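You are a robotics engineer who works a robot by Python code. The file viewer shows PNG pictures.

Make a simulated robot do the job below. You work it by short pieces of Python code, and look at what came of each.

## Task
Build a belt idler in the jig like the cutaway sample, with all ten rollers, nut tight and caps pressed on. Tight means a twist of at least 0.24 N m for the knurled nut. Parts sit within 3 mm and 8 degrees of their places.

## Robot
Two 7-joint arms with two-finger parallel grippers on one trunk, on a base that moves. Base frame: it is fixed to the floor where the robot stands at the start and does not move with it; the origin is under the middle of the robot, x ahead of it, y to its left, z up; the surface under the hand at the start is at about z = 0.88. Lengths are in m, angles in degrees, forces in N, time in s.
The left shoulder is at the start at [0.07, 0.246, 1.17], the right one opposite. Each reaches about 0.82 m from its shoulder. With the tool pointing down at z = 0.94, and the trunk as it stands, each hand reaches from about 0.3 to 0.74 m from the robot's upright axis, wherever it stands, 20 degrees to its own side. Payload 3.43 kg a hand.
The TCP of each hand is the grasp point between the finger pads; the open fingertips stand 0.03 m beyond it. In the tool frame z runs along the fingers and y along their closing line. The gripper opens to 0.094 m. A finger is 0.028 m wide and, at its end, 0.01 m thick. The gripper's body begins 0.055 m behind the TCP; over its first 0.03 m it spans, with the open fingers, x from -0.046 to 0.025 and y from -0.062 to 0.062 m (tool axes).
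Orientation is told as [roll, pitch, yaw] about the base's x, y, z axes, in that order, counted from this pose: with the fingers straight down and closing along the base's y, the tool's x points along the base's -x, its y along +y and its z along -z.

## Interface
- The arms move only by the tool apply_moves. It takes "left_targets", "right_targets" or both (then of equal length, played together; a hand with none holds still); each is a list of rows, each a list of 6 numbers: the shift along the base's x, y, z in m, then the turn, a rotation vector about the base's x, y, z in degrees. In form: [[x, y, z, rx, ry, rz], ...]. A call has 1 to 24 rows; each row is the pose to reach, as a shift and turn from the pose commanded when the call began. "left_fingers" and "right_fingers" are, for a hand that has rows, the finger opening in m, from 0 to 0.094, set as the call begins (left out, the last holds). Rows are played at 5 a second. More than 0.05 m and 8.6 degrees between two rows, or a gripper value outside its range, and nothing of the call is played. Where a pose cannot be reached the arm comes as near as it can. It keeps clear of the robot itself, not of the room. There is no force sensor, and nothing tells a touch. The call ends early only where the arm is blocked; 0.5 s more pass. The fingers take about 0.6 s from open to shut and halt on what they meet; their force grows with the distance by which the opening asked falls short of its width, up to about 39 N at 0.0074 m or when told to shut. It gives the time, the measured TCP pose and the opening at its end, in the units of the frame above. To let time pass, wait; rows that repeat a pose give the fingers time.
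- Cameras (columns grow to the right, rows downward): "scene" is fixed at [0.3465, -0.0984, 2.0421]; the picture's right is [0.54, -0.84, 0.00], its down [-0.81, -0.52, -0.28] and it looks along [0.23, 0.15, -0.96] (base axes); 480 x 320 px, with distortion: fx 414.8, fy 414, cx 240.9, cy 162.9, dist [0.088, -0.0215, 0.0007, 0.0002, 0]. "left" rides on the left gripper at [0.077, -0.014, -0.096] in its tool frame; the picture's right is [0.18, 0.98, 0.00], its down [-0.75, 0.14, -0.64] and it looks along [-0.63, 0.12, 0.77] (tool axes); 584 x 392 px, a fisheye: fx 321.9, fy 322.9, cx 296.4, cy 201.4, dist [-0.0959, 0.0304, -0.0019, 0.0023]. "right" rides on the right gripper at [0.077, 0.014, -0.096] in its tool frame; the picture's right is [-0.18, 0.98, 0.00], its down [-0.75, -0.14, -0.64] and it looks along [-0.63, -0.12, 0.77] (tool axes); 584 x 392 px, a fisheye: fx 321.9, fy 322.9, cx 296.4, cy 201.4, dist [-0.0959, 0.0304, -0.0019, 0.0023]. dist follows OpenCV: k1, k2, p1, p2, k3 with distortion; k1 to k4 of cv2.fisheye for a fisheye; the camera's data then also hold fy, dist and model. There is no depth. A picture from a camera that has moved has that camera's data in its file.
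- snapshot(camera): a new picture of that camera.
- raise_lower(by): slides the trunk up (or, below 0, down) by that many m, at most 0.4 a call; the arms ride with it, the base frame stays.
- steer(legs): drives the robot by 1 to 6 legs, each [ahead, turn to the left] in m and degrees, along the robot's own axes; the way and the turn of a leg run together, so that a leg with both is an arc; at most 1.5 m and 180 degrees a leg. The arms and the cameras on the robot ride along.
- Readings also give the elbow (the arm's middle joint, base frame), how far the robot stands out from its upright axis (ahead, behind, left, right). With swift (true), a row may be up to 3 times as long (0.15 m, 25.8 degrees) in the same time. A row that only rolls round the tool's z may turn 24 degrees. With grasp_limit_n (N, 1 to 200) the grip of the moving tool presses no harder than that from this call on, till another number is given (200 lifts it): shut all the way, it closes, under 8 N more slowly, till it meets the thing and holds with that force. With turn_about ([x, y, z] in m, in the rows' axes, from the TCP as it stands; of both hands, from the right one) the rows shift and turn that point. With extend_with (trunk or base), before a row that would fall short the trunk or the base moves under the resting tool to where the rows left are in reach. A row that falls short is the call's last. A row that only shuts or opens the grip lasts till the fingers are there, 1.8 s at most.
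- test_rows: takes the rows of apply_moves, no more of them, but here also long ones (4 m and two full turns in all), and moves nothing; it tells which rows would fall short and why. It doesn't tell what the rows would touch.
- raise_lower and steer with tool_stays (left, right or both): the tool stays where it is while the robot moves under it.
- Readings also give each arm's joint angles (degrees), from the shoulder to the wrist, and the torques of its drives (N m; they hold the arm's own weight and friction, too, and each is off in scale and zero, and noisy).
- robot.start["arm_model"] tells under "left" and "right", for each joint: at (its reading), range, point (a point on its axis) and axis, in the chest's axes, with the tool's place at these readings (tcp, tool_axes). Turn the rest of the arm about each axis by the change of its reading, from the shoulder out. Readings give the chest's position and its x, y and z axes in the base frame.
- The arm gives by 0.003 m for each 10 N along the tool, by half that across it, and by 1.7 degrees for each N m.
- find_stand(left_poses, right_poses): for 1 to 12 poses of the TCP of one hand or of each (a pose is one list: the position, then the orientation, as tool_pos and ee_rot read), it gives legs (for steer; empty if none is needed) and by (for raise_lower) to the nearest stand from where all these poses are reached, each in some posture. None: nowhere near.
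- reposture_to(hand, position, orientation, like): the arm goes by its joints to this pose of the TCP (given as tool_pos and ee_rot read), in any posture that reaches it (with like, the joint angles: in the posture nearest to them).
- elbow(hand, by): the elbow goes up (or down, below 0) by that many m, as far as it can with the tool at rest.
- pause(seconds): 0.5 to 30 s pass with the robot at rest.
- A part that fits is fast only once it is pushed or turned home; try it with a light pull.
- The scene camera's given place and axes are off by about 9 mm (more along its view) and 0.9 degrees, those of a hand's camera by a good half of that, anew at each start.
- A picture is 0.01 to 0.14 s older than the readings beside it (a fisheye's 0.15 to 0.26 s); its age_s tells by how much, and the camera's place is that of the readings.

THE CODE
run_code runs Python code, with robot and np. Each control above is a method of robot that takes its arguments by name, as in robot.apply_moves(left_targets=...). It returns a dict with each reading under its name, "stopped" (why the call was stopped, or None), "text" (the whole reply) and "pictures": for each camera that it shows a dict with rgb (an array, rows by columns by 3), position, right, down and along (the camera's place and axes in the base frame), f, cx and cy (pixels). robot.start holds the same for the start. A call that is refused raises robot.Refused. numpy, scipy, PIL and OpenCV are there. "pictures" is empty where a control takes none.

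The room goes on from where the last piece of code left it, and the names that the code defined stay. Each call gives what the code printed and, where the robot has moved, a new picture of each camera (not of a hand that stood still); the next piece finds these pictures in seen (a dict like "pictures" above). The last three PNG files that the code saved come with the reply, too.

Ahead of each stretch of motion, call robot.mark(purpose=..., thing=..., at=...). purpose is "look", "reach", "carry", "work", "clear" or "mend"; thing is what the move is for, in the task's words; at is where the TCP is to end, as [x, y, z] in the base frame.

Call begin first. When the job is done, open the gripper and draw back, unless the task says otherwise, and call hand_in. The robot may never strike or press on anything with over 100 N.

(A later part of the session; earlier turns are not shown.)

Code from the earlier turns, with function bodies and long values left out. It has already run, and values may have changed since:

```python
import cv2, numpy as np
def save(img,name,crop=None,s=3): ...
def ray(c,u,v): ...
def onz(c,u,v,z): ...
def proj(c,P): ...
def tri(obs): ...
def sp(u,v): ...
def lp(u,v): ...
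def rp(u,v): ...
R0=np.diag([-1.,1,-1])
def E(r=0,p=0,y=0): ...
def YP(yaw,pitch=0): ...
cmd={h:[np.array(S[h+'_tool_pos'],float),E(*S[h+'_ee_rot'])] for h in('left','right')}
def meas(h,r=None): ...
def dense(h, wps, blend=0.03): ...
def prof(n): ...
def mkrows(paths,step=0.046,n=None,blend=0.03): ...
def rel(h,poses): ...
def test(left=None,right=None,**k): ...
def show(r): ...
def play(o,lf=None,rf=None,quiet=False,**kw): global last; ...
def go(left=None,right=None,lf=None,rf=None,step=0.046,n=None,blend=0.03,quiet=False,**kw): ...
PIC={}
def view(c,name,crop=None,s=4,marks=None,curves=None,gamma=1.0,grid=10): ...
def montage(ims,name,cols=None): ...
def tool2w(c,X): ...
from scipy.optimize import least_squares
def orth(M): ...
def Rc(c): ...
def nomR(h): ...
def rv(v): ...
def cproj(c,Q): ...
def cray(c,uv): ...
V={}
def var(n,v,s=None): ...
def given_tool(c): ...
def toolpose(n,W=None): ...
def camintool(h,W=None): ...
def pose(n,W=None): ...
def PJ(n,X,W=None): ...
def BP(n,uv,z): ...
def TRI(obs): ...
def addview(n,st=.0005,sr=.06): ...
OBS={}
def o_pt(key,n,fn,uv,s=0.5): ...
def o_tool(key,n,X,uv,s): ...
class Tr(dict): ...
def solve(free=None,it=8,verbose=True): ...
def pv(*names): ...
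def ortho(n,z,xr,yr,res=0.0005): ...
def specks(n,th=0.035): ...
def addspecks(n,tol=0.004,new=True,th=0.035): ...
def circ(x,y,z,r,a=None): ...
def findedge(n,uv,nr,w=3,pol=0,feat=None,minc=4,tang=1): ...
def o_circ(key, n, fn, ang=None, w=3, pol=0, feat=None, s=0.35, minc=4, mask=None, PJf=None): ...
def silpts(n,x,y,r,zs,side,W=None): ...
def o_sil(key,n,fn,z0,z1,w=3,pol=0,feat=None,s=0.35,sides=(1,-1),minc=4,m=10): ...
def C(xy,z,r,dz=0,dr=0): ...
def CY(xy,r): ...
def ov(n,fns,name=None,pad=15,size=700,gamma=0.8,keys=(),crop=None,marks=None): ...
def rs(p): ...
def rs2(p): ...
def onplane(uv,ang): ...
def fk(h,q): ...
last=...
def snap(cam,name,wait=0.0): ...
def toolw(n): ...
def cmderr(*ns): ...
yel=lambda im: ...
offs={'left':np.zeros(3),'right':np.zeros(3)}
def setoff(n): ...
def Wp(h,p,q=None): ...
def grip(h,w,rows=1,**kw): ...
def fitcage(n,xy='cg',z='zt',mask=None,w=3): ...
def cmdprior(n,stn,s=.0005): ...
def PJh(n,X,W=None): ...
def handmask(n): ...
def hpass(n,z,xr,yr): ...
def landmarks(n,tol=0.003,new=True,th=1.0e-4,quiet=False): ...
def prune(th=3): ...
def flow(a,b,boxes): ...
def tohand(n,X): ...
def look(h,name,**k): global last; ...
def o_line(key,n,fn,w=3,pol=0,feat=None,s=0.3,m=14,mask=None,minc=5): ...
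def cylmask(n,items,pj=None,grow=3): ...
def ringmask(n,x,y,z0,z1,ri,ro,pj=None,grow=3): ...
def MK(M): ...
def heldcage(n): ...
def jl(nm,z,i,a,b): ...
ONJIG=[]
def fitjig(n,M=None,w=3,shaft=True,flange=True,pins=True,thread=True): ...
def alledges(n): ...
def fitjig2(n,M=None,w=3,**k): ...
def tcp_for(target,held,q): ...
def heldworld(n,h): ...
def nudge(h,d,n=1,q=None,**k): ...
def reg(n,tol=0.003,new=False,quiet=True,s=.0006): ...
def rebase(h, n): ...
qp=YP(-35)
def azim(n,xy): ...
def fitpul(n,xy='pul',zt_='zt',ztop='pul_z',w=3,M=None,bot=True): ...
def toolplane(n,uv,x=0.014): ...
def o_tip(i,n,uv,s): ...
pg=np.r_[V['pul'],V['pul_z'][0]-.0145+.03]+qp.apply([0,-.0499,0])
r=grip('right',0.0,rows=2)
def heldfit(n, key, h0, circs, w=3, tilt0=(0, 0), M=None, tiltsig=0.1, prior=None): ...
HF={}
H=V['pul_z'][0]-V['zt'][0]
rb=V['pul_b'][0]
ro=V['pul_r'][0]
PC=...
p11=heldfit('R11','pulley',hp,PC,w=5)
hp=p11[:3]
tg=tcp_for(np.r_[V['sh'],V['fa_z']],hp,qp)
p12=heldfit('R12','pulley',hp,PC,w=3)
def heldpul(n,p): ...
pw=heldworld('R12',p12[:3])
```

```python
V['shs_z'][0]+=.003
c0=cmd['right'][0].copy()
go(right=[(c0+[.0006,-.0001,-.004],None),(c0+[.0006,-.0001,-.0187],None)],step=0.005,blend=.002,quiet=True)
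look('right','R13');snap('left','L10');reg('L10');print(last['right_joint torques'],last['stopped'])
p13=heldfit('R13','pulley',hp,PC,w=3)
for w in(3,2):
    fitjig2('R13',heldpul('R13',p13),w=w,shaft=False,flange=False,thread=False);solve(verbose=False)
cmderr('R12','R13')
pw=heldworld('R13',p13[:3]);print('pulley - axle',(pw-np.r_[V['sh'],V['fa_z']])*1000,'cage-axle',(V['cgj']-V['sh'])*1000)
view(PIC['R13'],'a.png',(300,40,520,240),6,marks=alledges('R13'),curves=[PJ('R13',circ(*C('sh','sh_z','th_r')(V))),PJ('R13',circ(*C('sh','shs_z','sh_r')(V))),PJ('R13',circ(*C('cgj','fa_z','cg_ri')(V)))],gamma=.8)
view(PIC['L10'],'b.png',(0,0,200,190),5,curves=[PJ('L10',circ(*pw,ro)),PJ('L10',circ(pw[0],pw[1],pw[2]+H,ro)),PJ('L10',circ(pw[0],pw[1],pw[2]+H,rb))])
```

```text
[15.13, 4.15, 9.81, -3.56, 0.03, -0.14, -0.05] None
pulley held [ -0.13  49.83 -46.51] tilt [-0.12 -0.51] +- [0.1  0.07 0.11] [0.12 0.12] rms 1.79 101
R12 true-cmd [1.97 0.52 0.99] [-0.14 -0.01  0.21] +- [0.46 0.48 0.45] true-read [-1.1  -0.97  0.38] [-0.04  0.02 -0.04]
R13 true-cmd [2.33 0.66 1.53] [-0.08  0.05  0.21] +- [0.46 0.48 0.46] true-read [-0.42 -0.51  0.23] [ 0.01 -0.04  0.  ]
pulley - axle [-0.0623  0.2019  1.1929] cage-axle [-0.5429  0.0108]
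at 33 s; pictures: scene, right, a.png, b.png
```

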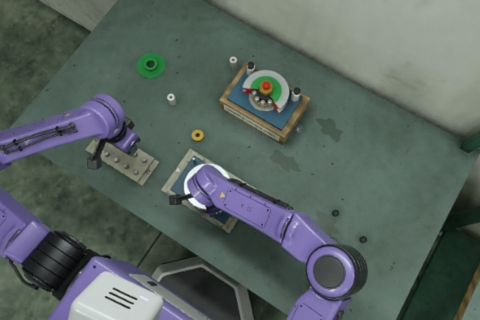

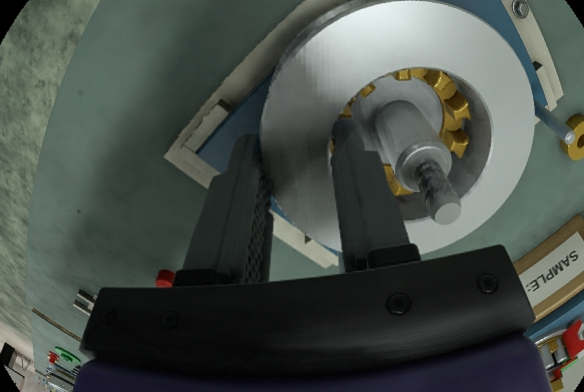

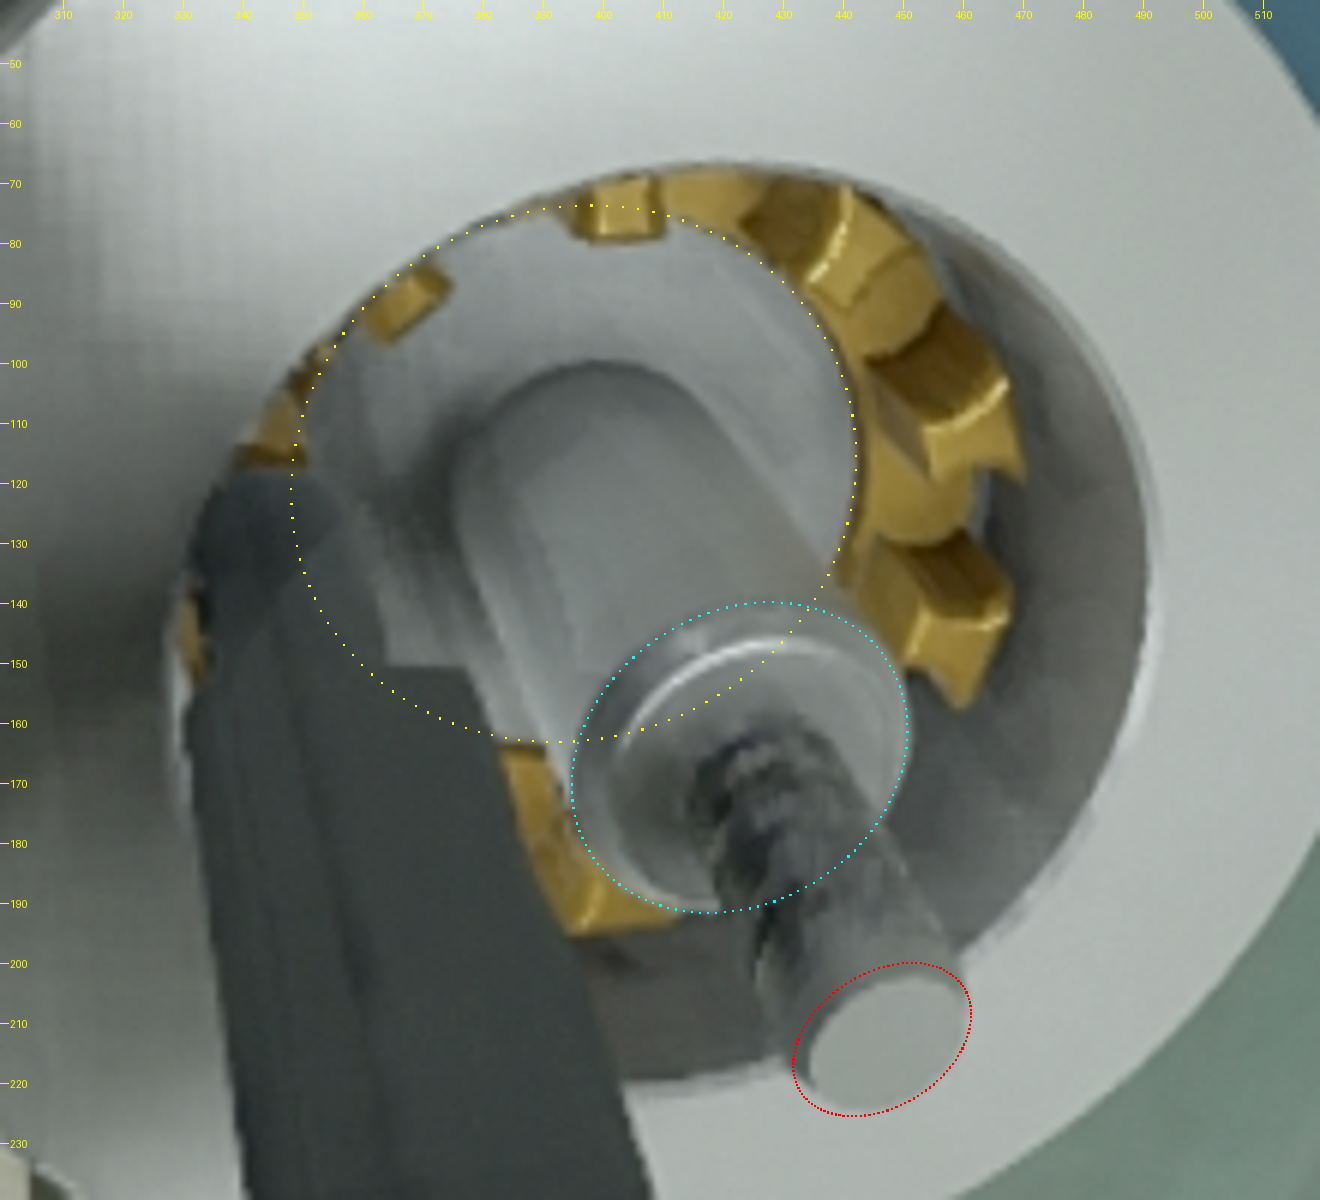

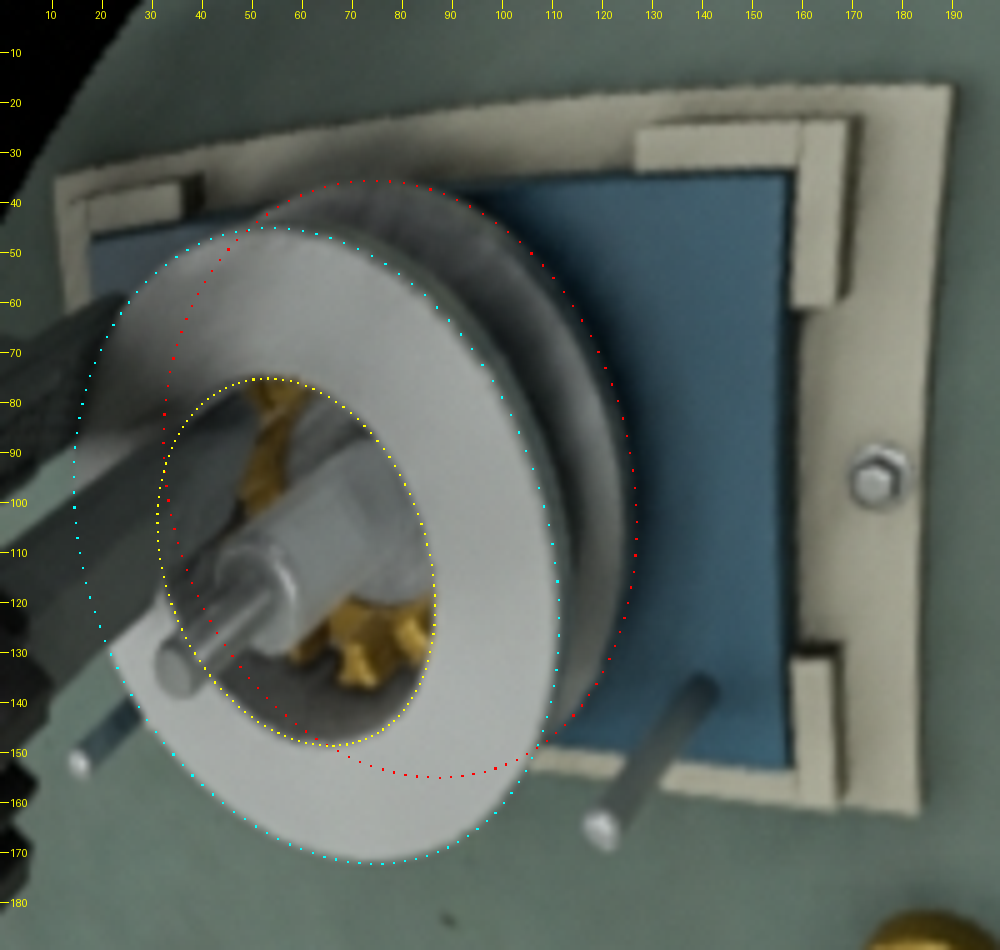

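```python
nudge('right',(0,0,-.0007),n=1,quiet=True)
r=grip('right',0.037);print(r['stopped'])
snap('right','R14');reg('R14')
var('pj',V['sh']);var('pj_z',V['fa_z'][0]+H)
Msh=lambda n:cylmask(n,[(*V['sh'],.902,.945,.0125),(*V['sh'],.94,.971,.006)])
for w in(3,2):
    fitjig2('R14',heldpul('R14',p13),w=w,shaft=False,flange=False,thread=False);fitpul('R14','pj','fa_z','pj_z',w=w,M=Msh('R14'),bot=False);solve(verbose=False)
cmderr('R13','R14');print('pulley-axle',(V['pj']-V['sh'])*1000,(V['pj_z']-V['fa_z'])*1000,H*1000);pv('race','race_z','race_r','race_b','zt')
```

```text
left [0.4705 0.3354 1.04  ] [0.0, -0.1, -0.2] gap 0.022 err [1.5 0.4 0. ] J [170.7, 90.8, 21.4, 132.2, -39.3, -123.8, 85.6]
right [0.4795 0.0784 0.9496] [-0.1, 0.0, -34.9] gap 0.0367 err [ 1.6389 -0.7603  0.7937] J [112.1, 2.3, 67.4, 101.2, 87.4, 77.8, -76.9]
t 34.3 stopped None chest [0.1105, 0.0005, 1.1691]
None
R13 true-cmd [2.35 0.63 1.51] [-0.08  0.04  0.2 ] +- [0.46 0.47 0.45] true-read [-0.4  -0.53  0.21] [ 0.01 -0.04 -0.01]
R14 true-cmd [1.91 0.51 1.4 ] [-0.04  0.09  0.18] +- [0.44 0.46 0.44] true-read [-0.74  0.43  0.45] [0.04 0.07 0.07]
pulley-axle [-0.1376  0.1907] [31.3897] 30.629313664293445
race [ 549.22 -244.73] +- [0.55 0.5 ]
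race_z [911.93] +- [0.67]
race_r [24.58] +- [0.06]
race_b [13.09] +- [0.06]
zt [880.64] +- [0.66]
at 34 s; pictures: scene, right
```

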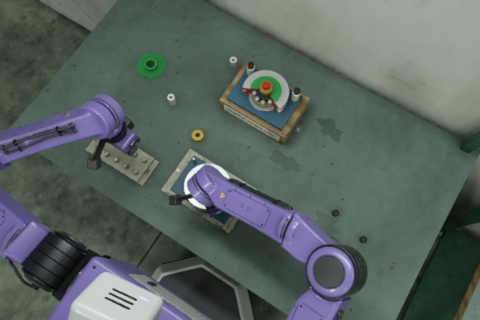

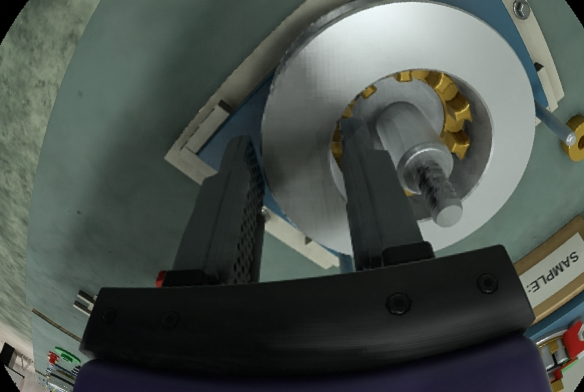

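```python
ONJIG[:]=[(V['sh'][0],V['sh'][1],.903,.9345,.0655)]
offs['right']=np.array([.0024,.0003,.0006])
p0=cmd['right'][0]+offs['right'];x,y=V['race'];qr=YP(-20)
robot.mark(purpose='reach',thing='inner race',at=[x,y,V['race_z'][0]+.02])
go(right=[Wp('right',p0+[0,0,.055],qp),Wp('right',(0.52,-0.1,1.01),YP(-26)),Wp('right',(x,y,0.985),qr)],blend=0.02)
look('right','R15',new=True);snap('left','L11');reg('L11')
def fitrace(n,xy='race',ztop='race_z',zb='zt',w=2,M=None):
    mk=MK(handmask(n) if M is None else M|handmask(n));a0=azim(n,V[xy])
    o_circ(xy+'_b',n,C(xy,ztop,'race_b'),w=w,pol=1,mask=mk,s=.6)
    o_circ(xy+'_t',n,C(xy,ztop,'race_r',dz=-.0005),a0+np.arange(-95,96,6),w=w,pol=1,mask=mk)
    if zb: o_circ(xy+'_bot',n,C(xy,zb,'race_r',dz=.0005),a0+180+np.arange(-60,61,6),w=w,pol=1,mask=mk)
for w in(4,2): fitrace('R15',w=w);solve(verbose=False)
cmderr('R15');pv('race','race_z','race_r','race_b','zt')
ov('R15',[C('race','race_z','race_r',dz=-.0005),C('race','race_z','race_b'),C('race','zt','race_r')],'a.png',size=900,gamma=.5,keys=['race'])
view(PIC['L11'],'b.png',(0,0,200,190),5)
```

```text
left [0.4705 0.3351 1.0401] [0.0, -0.1, -0.2] gap 0.022 err [1.5 0.1 0.1] J [170.7, 90.9, 21.4, 132.2, -39.5, -123.8, 85.6]
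right [ 0.5484 -0.2465  0.985 ] [0.2, 0.0, -19.9] gap 0.0367 err [ 1.5767 -1.4707  0.6   ] J [131.8, 57.1, 44.2, 119.3, 80.0, 85.8, -133.8]
t 36.9 stopped None chest [0.1101, 0.0005, 1.1691]
R15 true-cmd [1.75 0.83 1.63] [-0.08 -0.03  0.03] +- [0.47 0.47 0.45] true-read [1.22 0.93 0.81] [-0.02 -0.05  0.14]
race [ 549.21 -244.81] +- [0.53 0.48]
race_z [911.92] +- [0.65]
race_r [24.56] +- [0.05]
race_b [13.1] +- [0.05]
zt [880.59] +- [0.64]
at 37 s; pictures: scene, right, a.png, b.png
```

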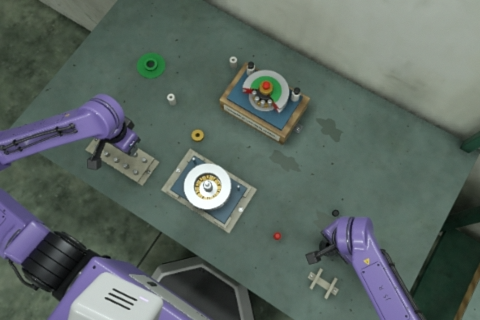

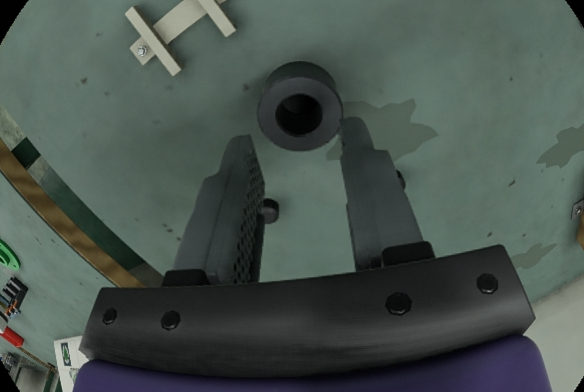

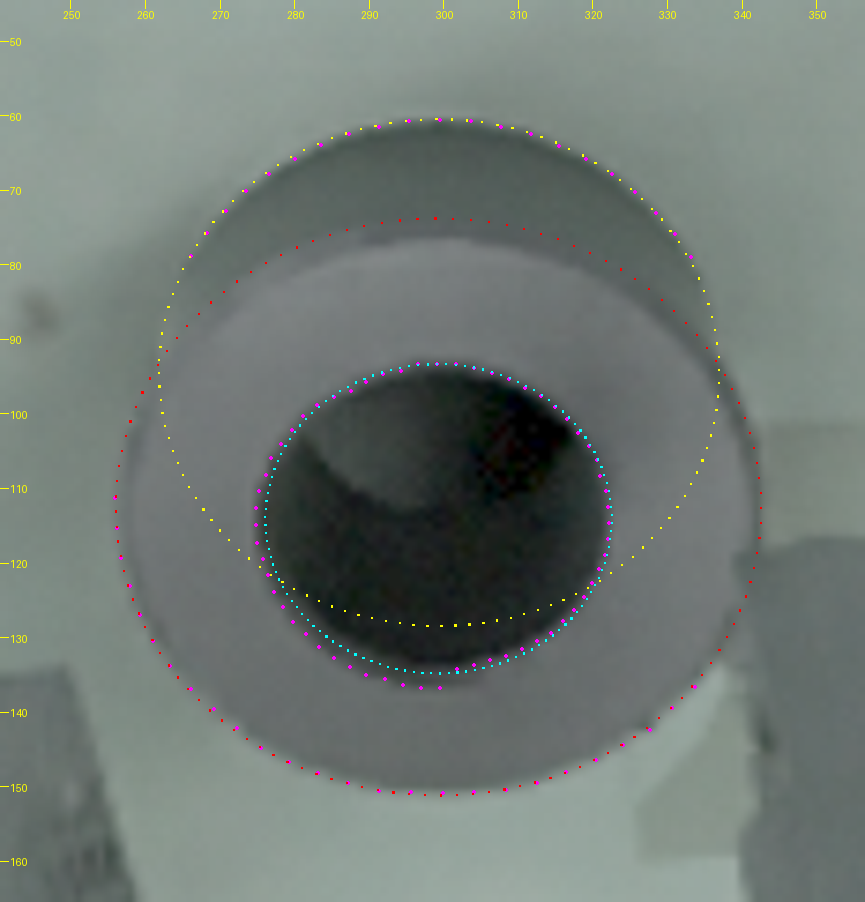

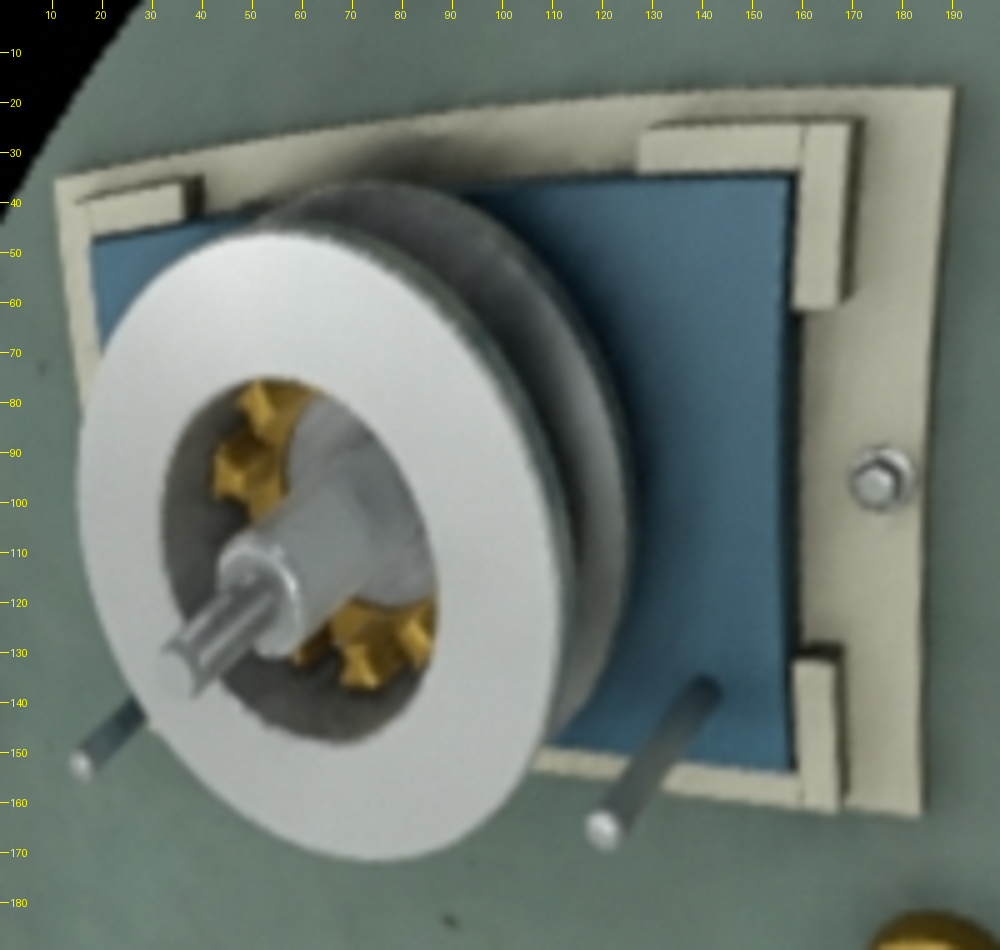

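```python
setoff('R15');offs['right'][2]-=.0004
x,y=V['race'];zg=V['race_z'][0]-.009+.03
go(right=[Wp('right',(x,y,zg),qr)],rf=0.064,step=0.016,quiet=True)
r=grip('right',0.0,grasp_limit_n=20)
snap('right','R16');reg('R16')
var('race16',V['race'])
for w in(4,2): fitrace('R16','race16',w=w);OBS.pop(('race16_b','R16'),None);solve(verbose=False)
cmderr('R15','R16');pv('race','race16','race_z','race_r')
hr=tohand('R16',np.r_[V['race16'],V['zt']])[0];print('held',hr*1000)
ov('R16',[C('race16','race_z','race_r',dz=-.0005),C('race16','race_z','race_b'),C('race16','zt','race_r')],'a.png',size=900,gamma=.5,keys=['race'])
```

```text
right offset [1.75 0.83 1.63]
left [0.4704 0.3352 1.0402] [0.0, -0.1, -0.2] gap 0.022 err [1.4 0.2 0.2] J [170.7, 90.9, 21.4, 132.3, -39.5, -123.8, 85.6]
right [ 0.5495 -0.246   0.9323] [-0.1, 0.0, -20.1] gap 0.0491 err [ 2.0367 -0.3509  0.6092] J [124.7, 55.6, 42.6, 118.4, 77.1, 78.1, -129.2]
t 39.7 stopped None chest [0.11, 0.0006, 1.1692]
R15 true-cmd [1.75 0.69 1.59] [-0.07 -0.03  0.03] +- [0.45 0.46 0.44] true-read [1.22 0.79 0.77] [-0.01 -0.05  0.14]
R16 true-cmd [2.29 0.73 1.26] [-0.12 -0.01  0.  ] +- [0.45 0.46 0.43] true-read [-0.54  1.22  1.04] [-0.07 -0.03  0.06]
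race [ 549.27 -244.96] +- [0.52 0.46]
race16 [ 549.43 -244.88] +- [0.53 0.47]
race_z [911.72] +- [0.64]
race_r [24.58] +- [0.05]
held [ -0.3658   0.0292 -52.4566]
at 40 s; pictures: scene, right, a.png
```

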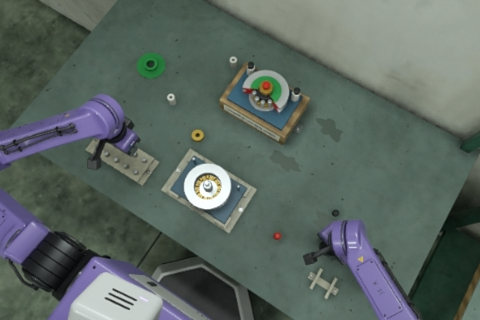

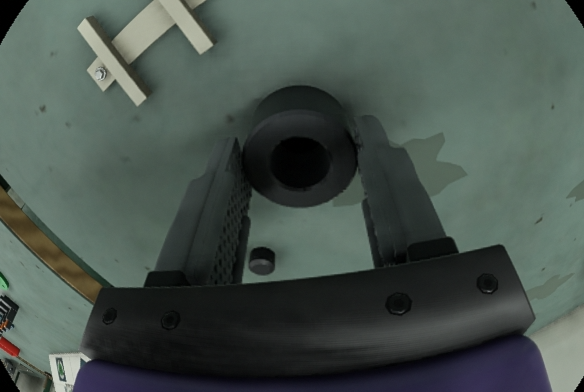

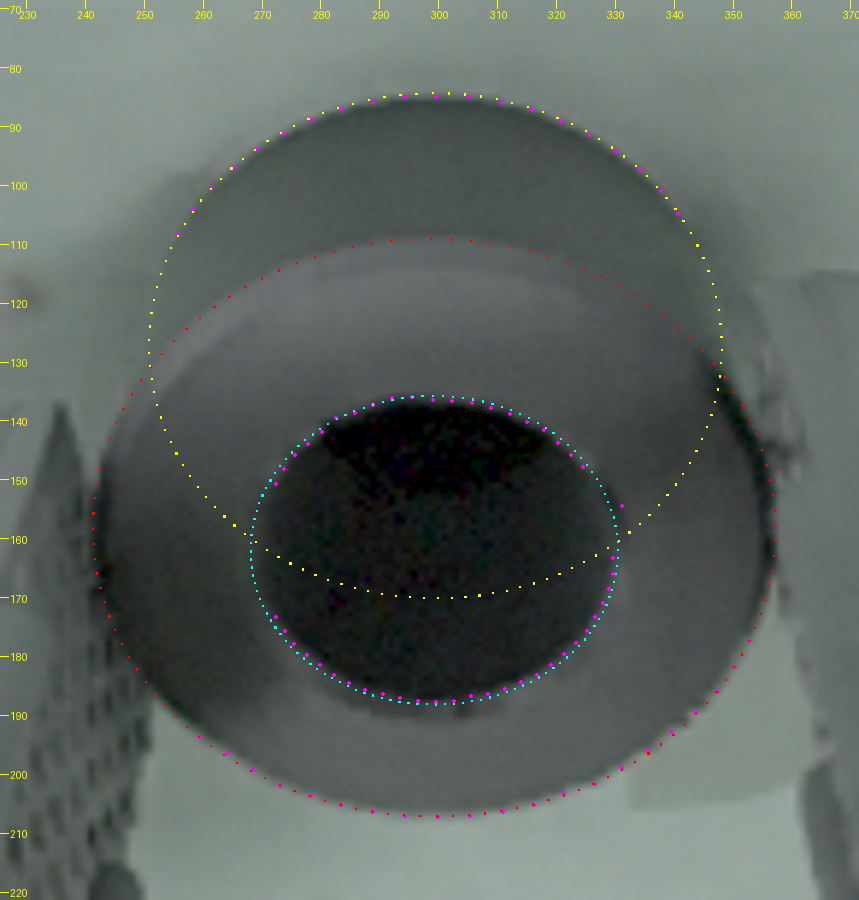

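```python
offs['right']=np.array([.0022,.0006,.0012]);qr=YP(0)
def at(z,h=None,q=None,xy=None): return tcp_for(np.r_[V['sh'] if xy is None else xy,z],h,q)
robot.mark(purpose='carry',thing='inner race',at=list(at(.9135,hr,qr)))
p0=cmd['right'][0]+offs['right']
go(right=[Wp('right',p0+[0,0.01,.085],YP(-20)),Wp('right',(.53,-.06,1.045),YP(-10)),Wp('right',at(.986,hr,qr),qr)],blend=0.05,quiet=True)
go(right=[Wp('right',at(.951,hr,qr),qr)],step=0.016)
look('right','R17');snap('left','L12');reg('L12')
Hr=V['race_z'][0]-V['zt'][0];rr=V['race_r'][0]
RC=[(Hr-.0005,rr,np.arange(-75,76,5),0,.4),(.0005,rr,180+np.arange(-60,61,5),0,.4)]
a=heldfit('R16','race',hr,RC,tiltsig=.005);b=heldfit('R17','race',hr,RC,tiltsig=.005)
def fitasm(n,M=None,w=2,**k):
    M=np.zeros((392,584),bool) if M is None else M
    fitjig2(n,M,w=w,shaft=False,flange=False,thread=False);fitpul(n,'pj','fa_z','pj_z',w=w,M=M|Msh(n),bot=False)
Mr=cylmask('R17',[(hr[0],hr[1],hr[2],hr[2]+Hr,rr)],PJh)
for w in(3,2): fitasm('R17',Mr,w);solve(verbose=False)
cmderr('R17');rw=heldworld('R17',hr);print('race-axle',(rw-np.r_[V['sh'],V['shs_z']])*1000,'pulley',(V['pj']-V['sh'])*1000)
view(PIC['R17'],'a.png',(100,0,520,260),4,marks=alledges('R17'),curves=[PJ('R17',circ(*rw,rr)),PJ('R17',circ(*C('sh','sh_z','th_r')(V)))],gamma=.7)
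view(PIC['L12'],'b.png',(0,40,140,190),7,curves=[PJ('L12',circ(*rw,rr)),PJ('L12',circ(*C('sh','shs_z','sh_r')(V)))],gamma=.7)
```

```text
left [0.4706 0.3354 1.04  ] [0.0, -0.1, -0.2] gap 0.022 err [1.6 0.4 0. ] J [170.7, 90.9, 21.4, 132.3, -39.5, -123.8, 85.6]
right [0.5094 0.1193 1.0027] [0.1, -0.1, 0.0] gap 0.049 err [ 2.6521 -0.4981  0.4434] J [115.7, -4.1, 70.4, 88.1, 93.2, 84.8, -121.5]
t 43.8 stopped None chest [0.1103, 0.0008, 1.1691]
race held [ -0.36   0.01 -52.45] tilt [-0.06  0.  ] +- [0.09 0.08 0.15] [0.26 0.28] rms 0.51 52
race held [ -0.32   0.06 -52.5 ] tilt [-0.04  0.08] +- [0.09 0.08 0.14] [0.26 0.29] rms 0.46 52
R17 true-cmd [2.53 0.21 0.36] [ 0.15 -0.21  0.05] +- [0.39 0.38 0.4 ] true-read [-0.38  0.61  0.56] [ 0.02 -0.07  0.  ]
race-axle [ 0.4956 -0.2117  6.1638] pulley [-0.1903  0.3274]
at 44 s; pictures: scene, right, a.png, b.png
```

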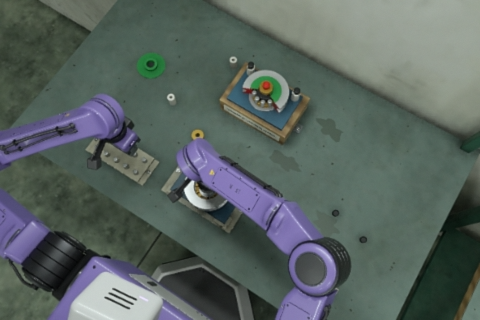

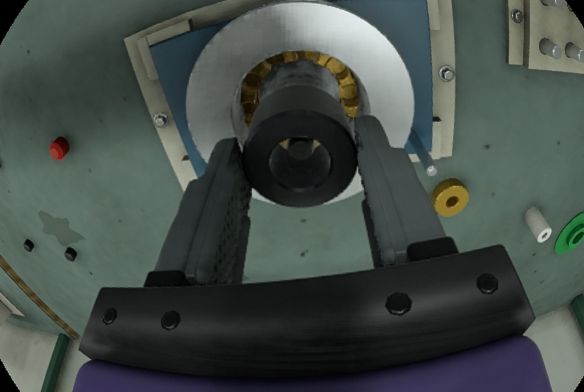

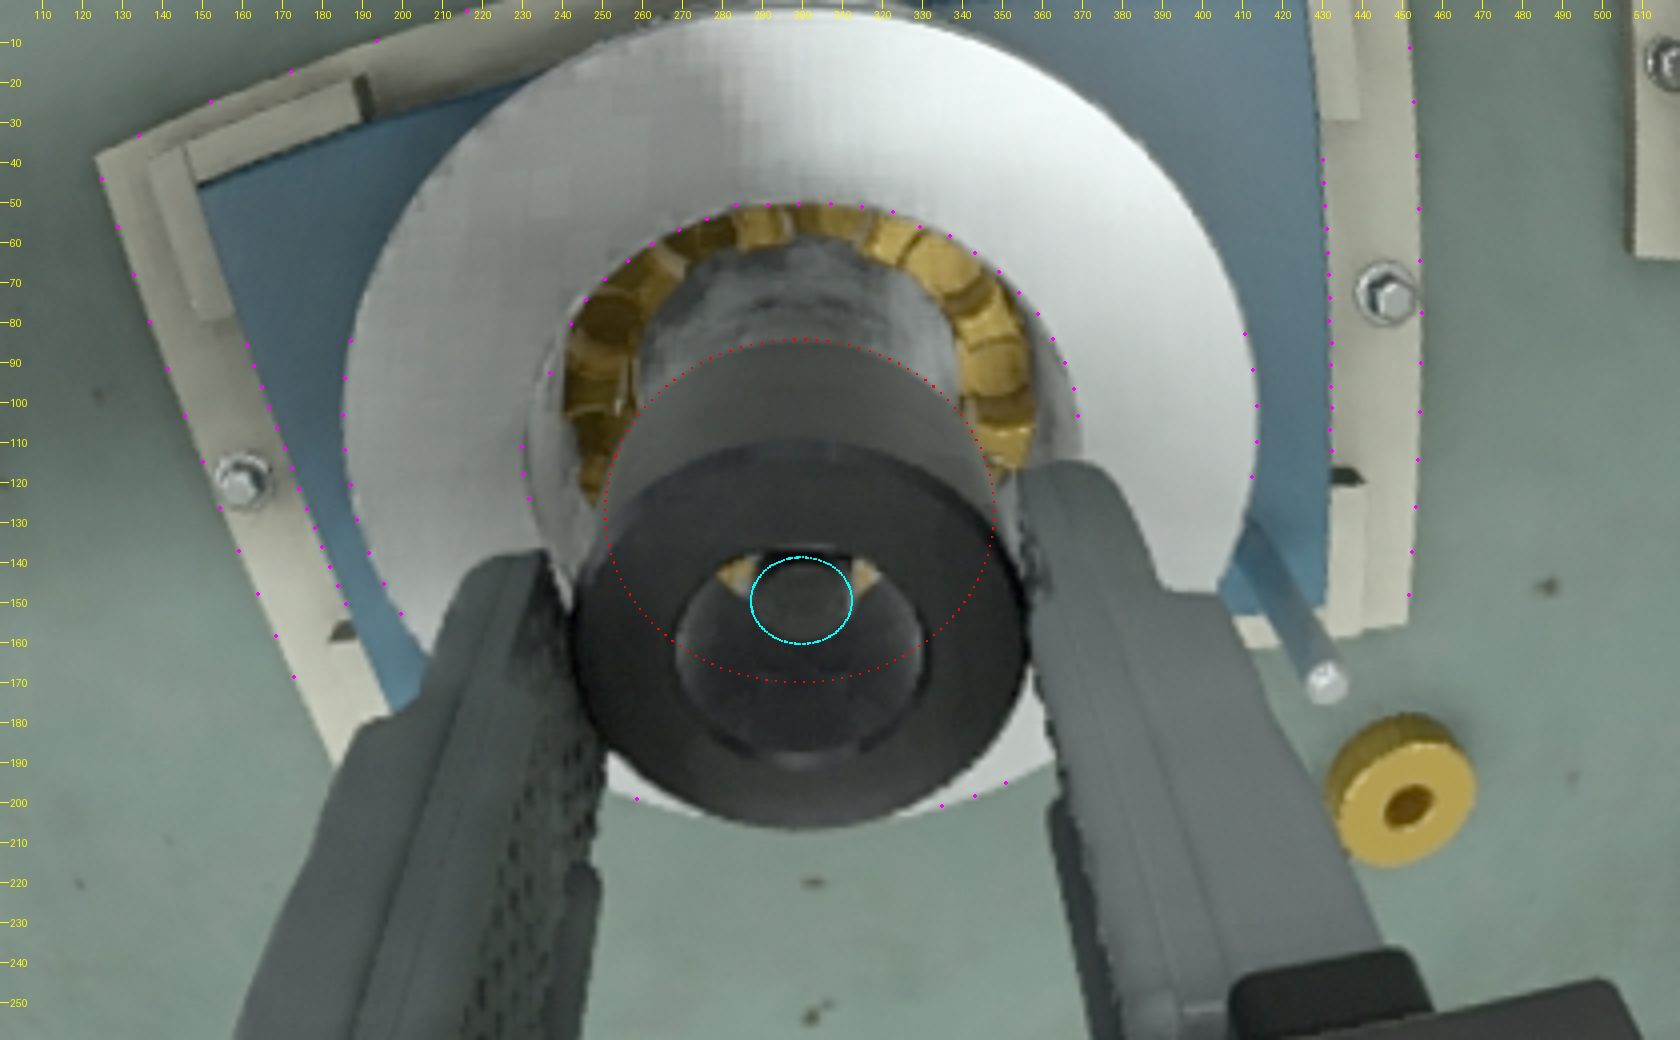

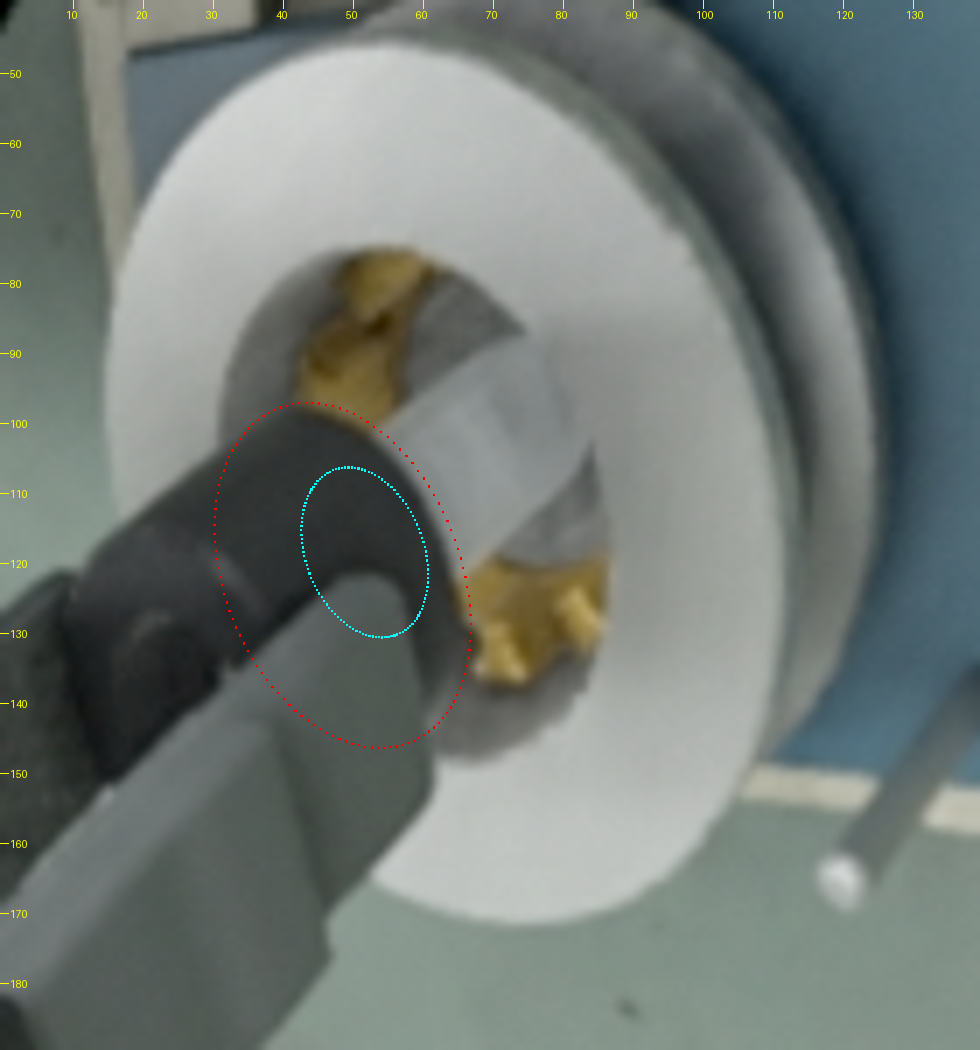

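```python
c0=cmd['right'][0].copy();dz=V['pj_z'][0]+.0315-toolw('R17')[0][2];print(dz)
go(right=[(c0+[-.0003,.0003,-.003],None),(c0+[-.0001,.0003,dz],None)],step=0.006,blend=.002)
look('right','R18');print(last['right_joint torques'])
b=heldfit('R18','race',hr,RC,tiltsig=.02)
for w in(3,2): fitasm('R18',Mr,w);solve(verbose=False)
cmderr('R17','R18');rw=heldworld('R18',b[:3]);print('race-axle',(rw-np.r_[V['sh'],V['fa_z']])*1000)
```

```text
-0.03662899688072985
left [0.4708 0.3355 1.0399] [0.0, 0.0, -0.2] gap 0.022 err [ 1.8  0.5 -0.1] J [170.7, 90.9, 21.4, 132.3, -39.5, -123.8, 85.6]
right [0.5095 0.1193 0.9658] [0.1, -0.2, -0.1] gap 0.049 err [ 2.8521 -0.7981  0.1724] J [112.8, -5.4, 67.5, 88.1, 92.4, 80.3, -118.9]
t 46.3 stopped None chest [0.1105, 0.0009, 1.1692]
[14.59, 5.01, 8.85, -3.54, 0.27, 0.17, -0.11]
race held [ -0.15  -0.12 -53.09] tilt [-0.65  0.52] +- [0.18 0.23 0.28] [0.88 1.21] rms 1.24 36
R17 true-cmd [2.45 0.19 0.33] [ 0.15 -0.22  0.06] +- [0.39 0.37 0.4 ] true-read [-0.46  0.6   0.53] [ 0.01 -0.08  0.01]
R18 true-cmd [2.59 0.28 0.78] [ 0.11 -0.08  0.02] +- [0.38 0.37 0.39] true-read [0.04 0.31 0.9 ] [ 0.    0.09 -0.05]
race-axle [ 0.5264 -0.008  10.2658]
at 47 s; pictures: scene, right
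```

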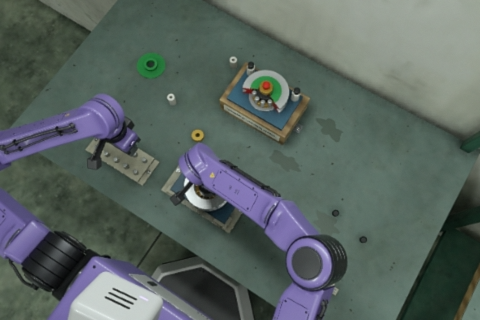

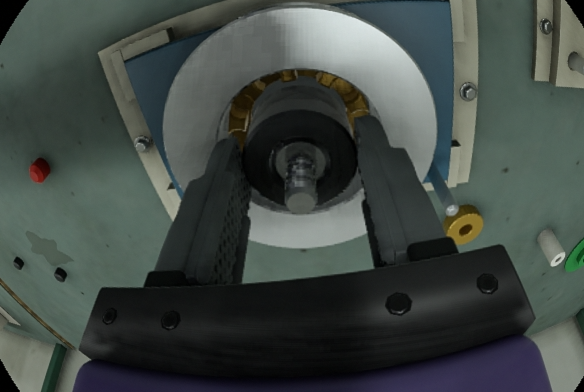

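```python
r=grip('right',0.06,rows=2,grasp_limit_n=200)
snap('right','R19');reg('R19');snap('left','L13');reg('L13')
for w in(3,2): fitasm('R19',None,w);solve(verbose=False)
var('rj',V['sh']);var('rj_z',V['fa_z'][0]+Hr)
print((V['pj']-V['sh'])*1000)
ov('R19',[C('rj','rj_z','race_r',dz=-.0005),C('rj','rj_z','race_b'),C('pj','pj_z','pul_b')],'a.png',size=1100,gamma=.6)
ov('L13',[C('rj','rj_z','race_r',dz=-.0005),C('rj','rj_z','race_b'),C('pj','pj_z','pul_b')],'b.png',size=800,gamma=.6)
```

```text
left [0.4706 0.3354 1.0399] [0.0, -0.1, -0.2] gap 0.022 err [ 1.6  0.4 -0.1] J [170.7, 90.9, 21.3, 132.3, -39.5, -123.7, 85.6]
right [0.5098 0.1196 0.9655] [0.1, -0.1, -0.1] gap 0.0602 err [ 3.1521 -0.4981 -0.1276] J [112.7, -5.5, 67.4, 88.0, 92.4, 80.3, -119.0]
t 47.5 stopped None chest [0.1102, 0.0008, 1.1692]
[-0.4917  0.2893]
at 48 s; pictures: scene, right, a.png, b.png
```

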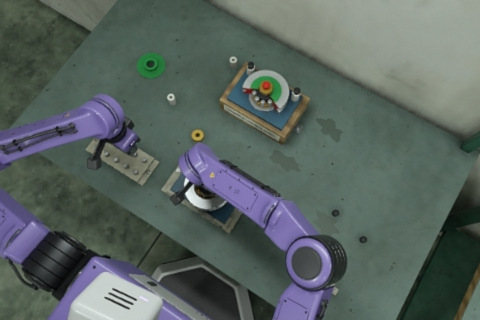

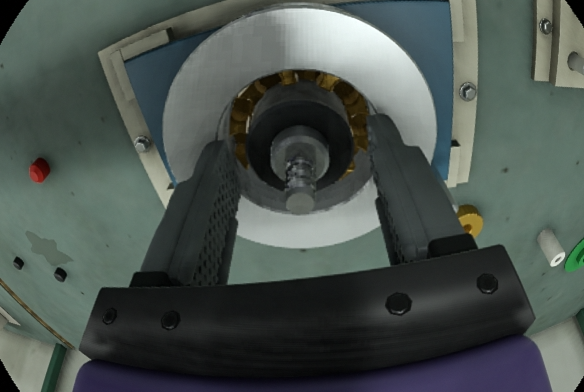

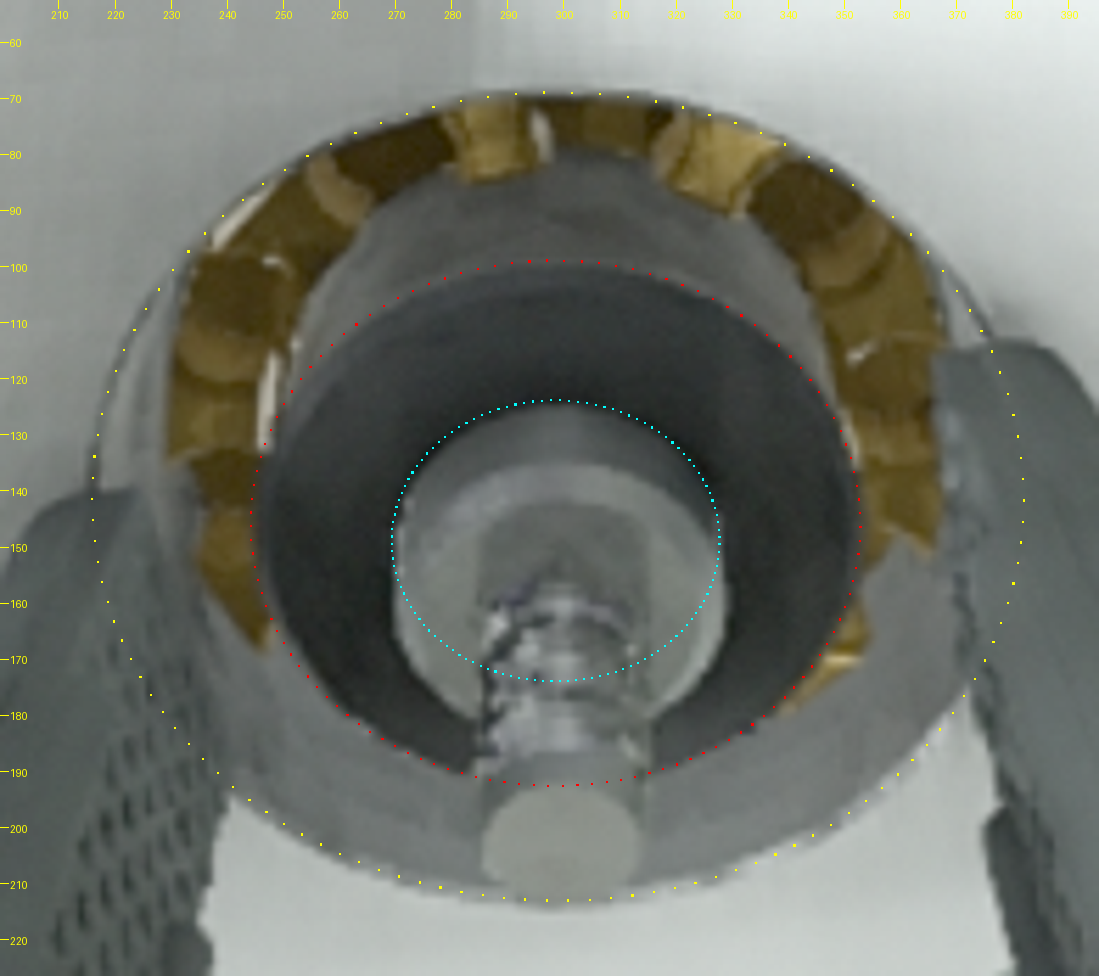

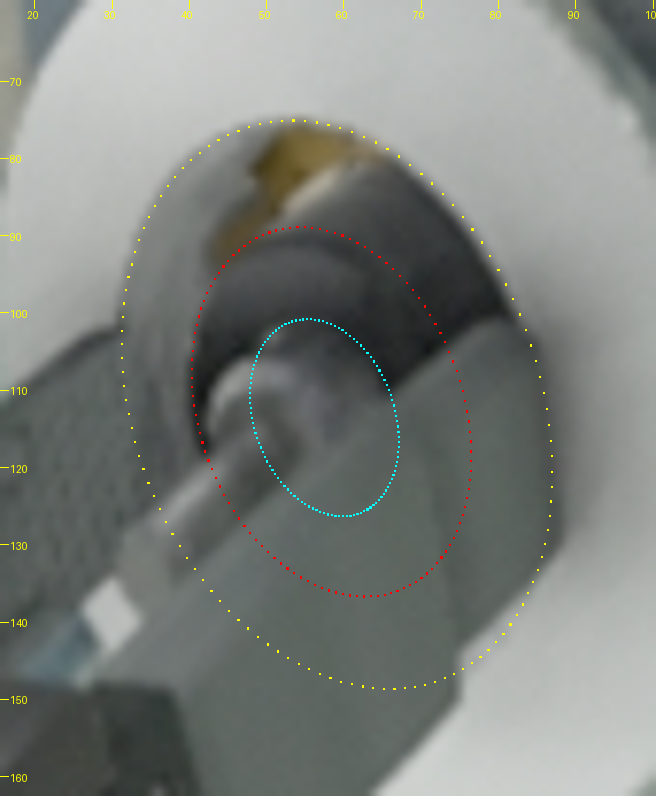

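```python
fitrace('R19','rj','rj_z',None,w=2,M=cylmask('R19',[(*V['sh'],.945,.971,.006)]));OBS.pop(('rj_b','R19'),None)
solve(verbose=False);print((V['rj']-V['sh'])*1000,(V['rj_z']-V['pj_z'])*1000)
zc=V['fa_z'][0]+.0135
for n,uv in(('R19',[(287.7,85),(325.5,89)]),('R17',[(289,62),(321.5,64)]),('R13',[(402.5,79.5),(369.5,92.5),(437.5,89)]),('R8',[(308.3,107.5),(263.5,113),(347.5,121)])):
    X=BP(n,np.array(uv),zc)[:,:2]-V['sh'];print(n,np.hypot(*X.T)*1000,np.degrees(np.arctan2(X[:,1],X[:,0]))%360)
rt=np.array([(294,32),(338,41),(379,52),(419,63),(453,76),(284,81),(326,89),(367,98),(404,109),(438,118)])
print(TRI([('L4',284,81.5),('left0',334.7,27),('right0',556.3,118.5),('scene0',143.7,159.7)]))
X=BP('L13',rt,0.9215);print(X)
ov('L13',[(*p,.006) for p in X],'a.png',size=1500)
view(PIC['R18'],'b.png',(500,0,584,110),8)
```

```text
[-0.6043  0.6557] [0.4732]
R19 [25.5296 26.3244] [180.8047 141.093 ]
R17 [27.4849 28.583 ] [182.0224 143.7988]
R13 [27.3015 27.418  27.2558] [145.7899 179.5586 108.1519]
R8 [27.1407 27.889  28.4966] [179.5936 214.753  146.906 ]
(array([0.4786, 0.3216, 0.9069]), array([1.8851, 0.9152, 1.0255, 1.0221]))
[[0.4329 0.322  0.9215]
 [0.4332 0.3529 0.9215]
 [0.4336 0.3835 0.9215]
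 [0.4324 0.4159 0.9215]
 [0.4326 0.4478 0.9215]
 [0.4713 0.3219 0.9215]
 [0.4717 0.3529 0.9215]
 [0.4717 0.3847 0.9215]
 [0.4728 0.4165 0.9215]
 [0.4719 0.4487 0.9215]]
at 48 s; pictures: a.png, b.png
```

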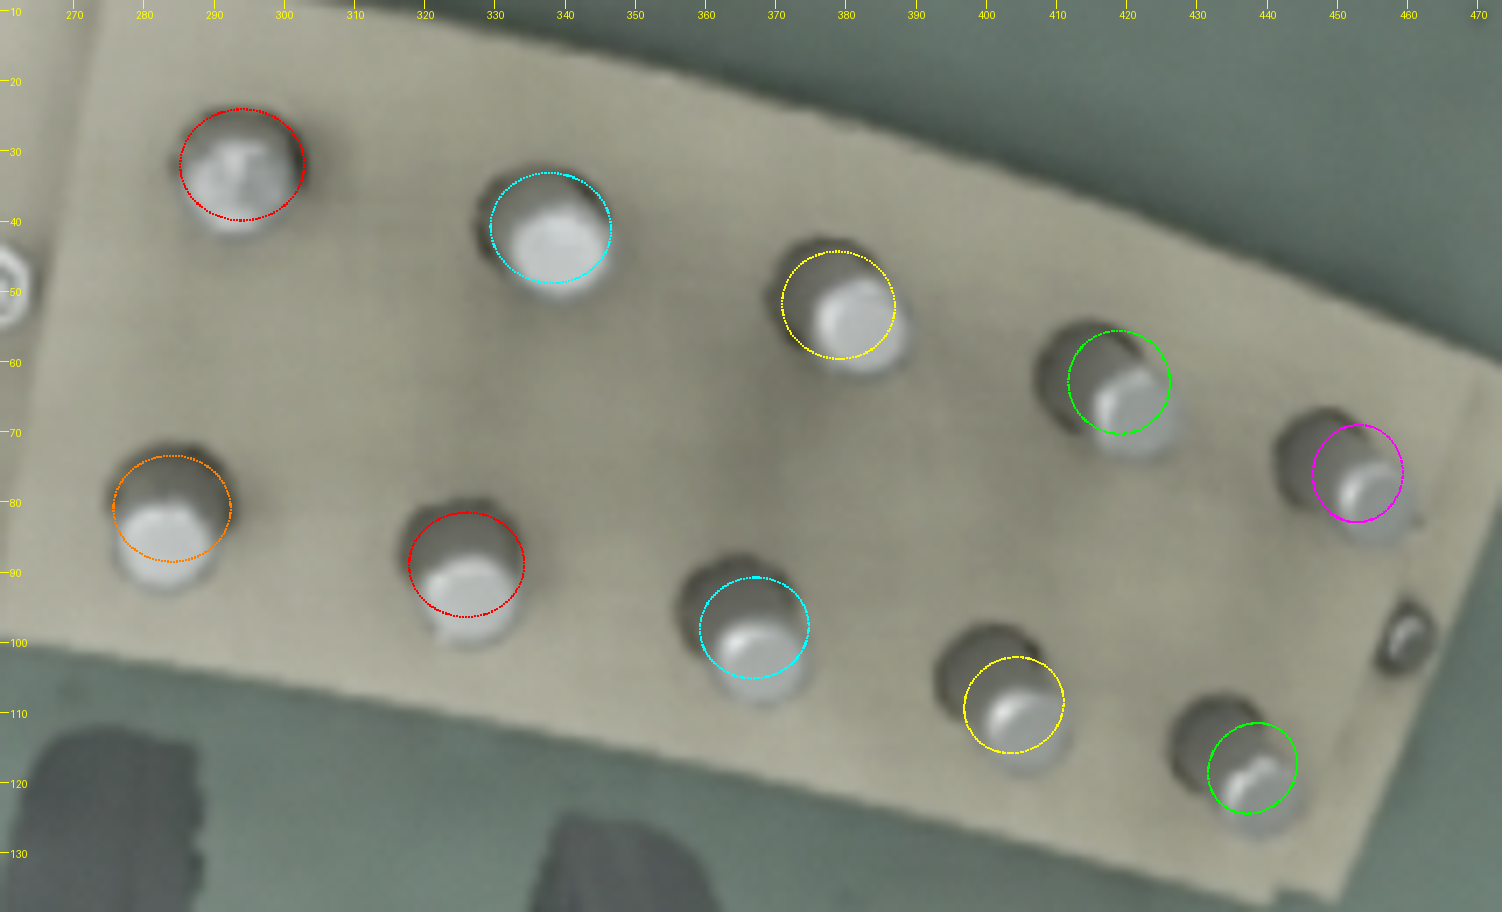

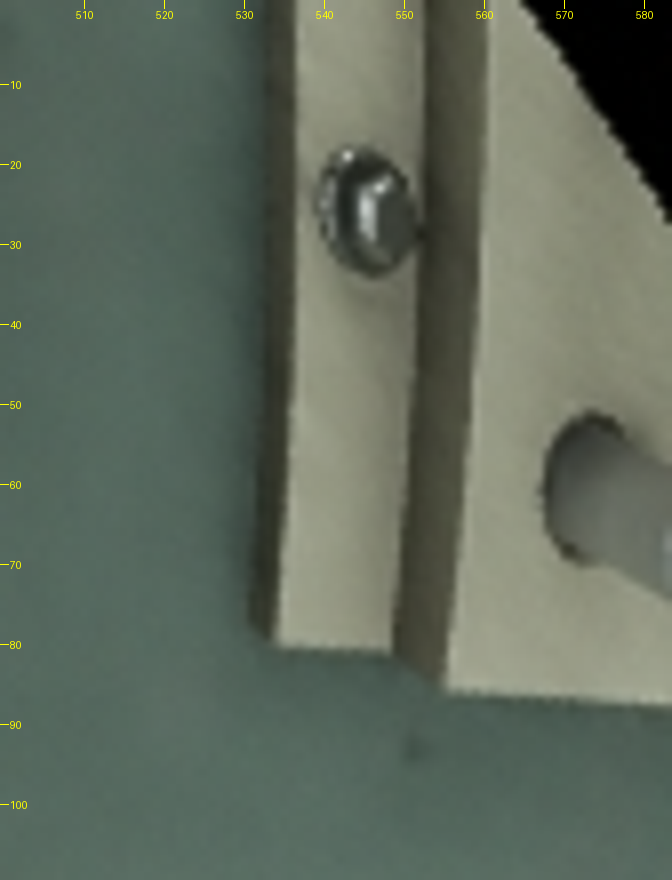

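```python
rt=np.array([(293,35),(339,44),(382,55),(422,66.5),(455.5,79.5),(283,86.5),(326,94),(367.5,103),(405,113),(438,121)])
print(TRI([('L13',283,86.5),('left0',334.7,27),('right0',556.3,118.5),('scene0',143.7,159.7)]))
var('ro_z',.9145);var('ro_r',.006);var('rk_z',.893)
X=BP('L13',rt,V['ro_z'][0])
for i in range(10): var('ro%d'%i,X[i,:2])
print(X)
ims=[ov(n,[C('ro%d'%i,'ro_z','ro_r') for i in ii],size=850,pad=14) for n,ii in(('R6',[0,1,5,6]),('R17',[0,1,5,6]),('L2',[0,1,2,5,6,7]),('L13',[0,1,2,5,6,7]))]
montage(ims,'a.png',2)
```

```text
(array([0.4794, 0.3214, 0.9079]), array([1.4397, 0.1309, 0.6163, 1.2757]))
[[0.4365 0.322  0.9145]
 [0.4365 0.3553 0.9145]
 [0.4364 0.3885 0.9145]
 [0.4355 0.4224 0.9145]
 [0.4359 0.4554 0.9145]
 [0.4783 0.3221 0.9145]
 [0.4782 0.355  0.9145]
 [0.4782 0.3885 0.9145]
 [0.4785 0.4217 0.9145]
 [0.477  0.454  0.9145]]
at 48 s; pictures: a.png
```

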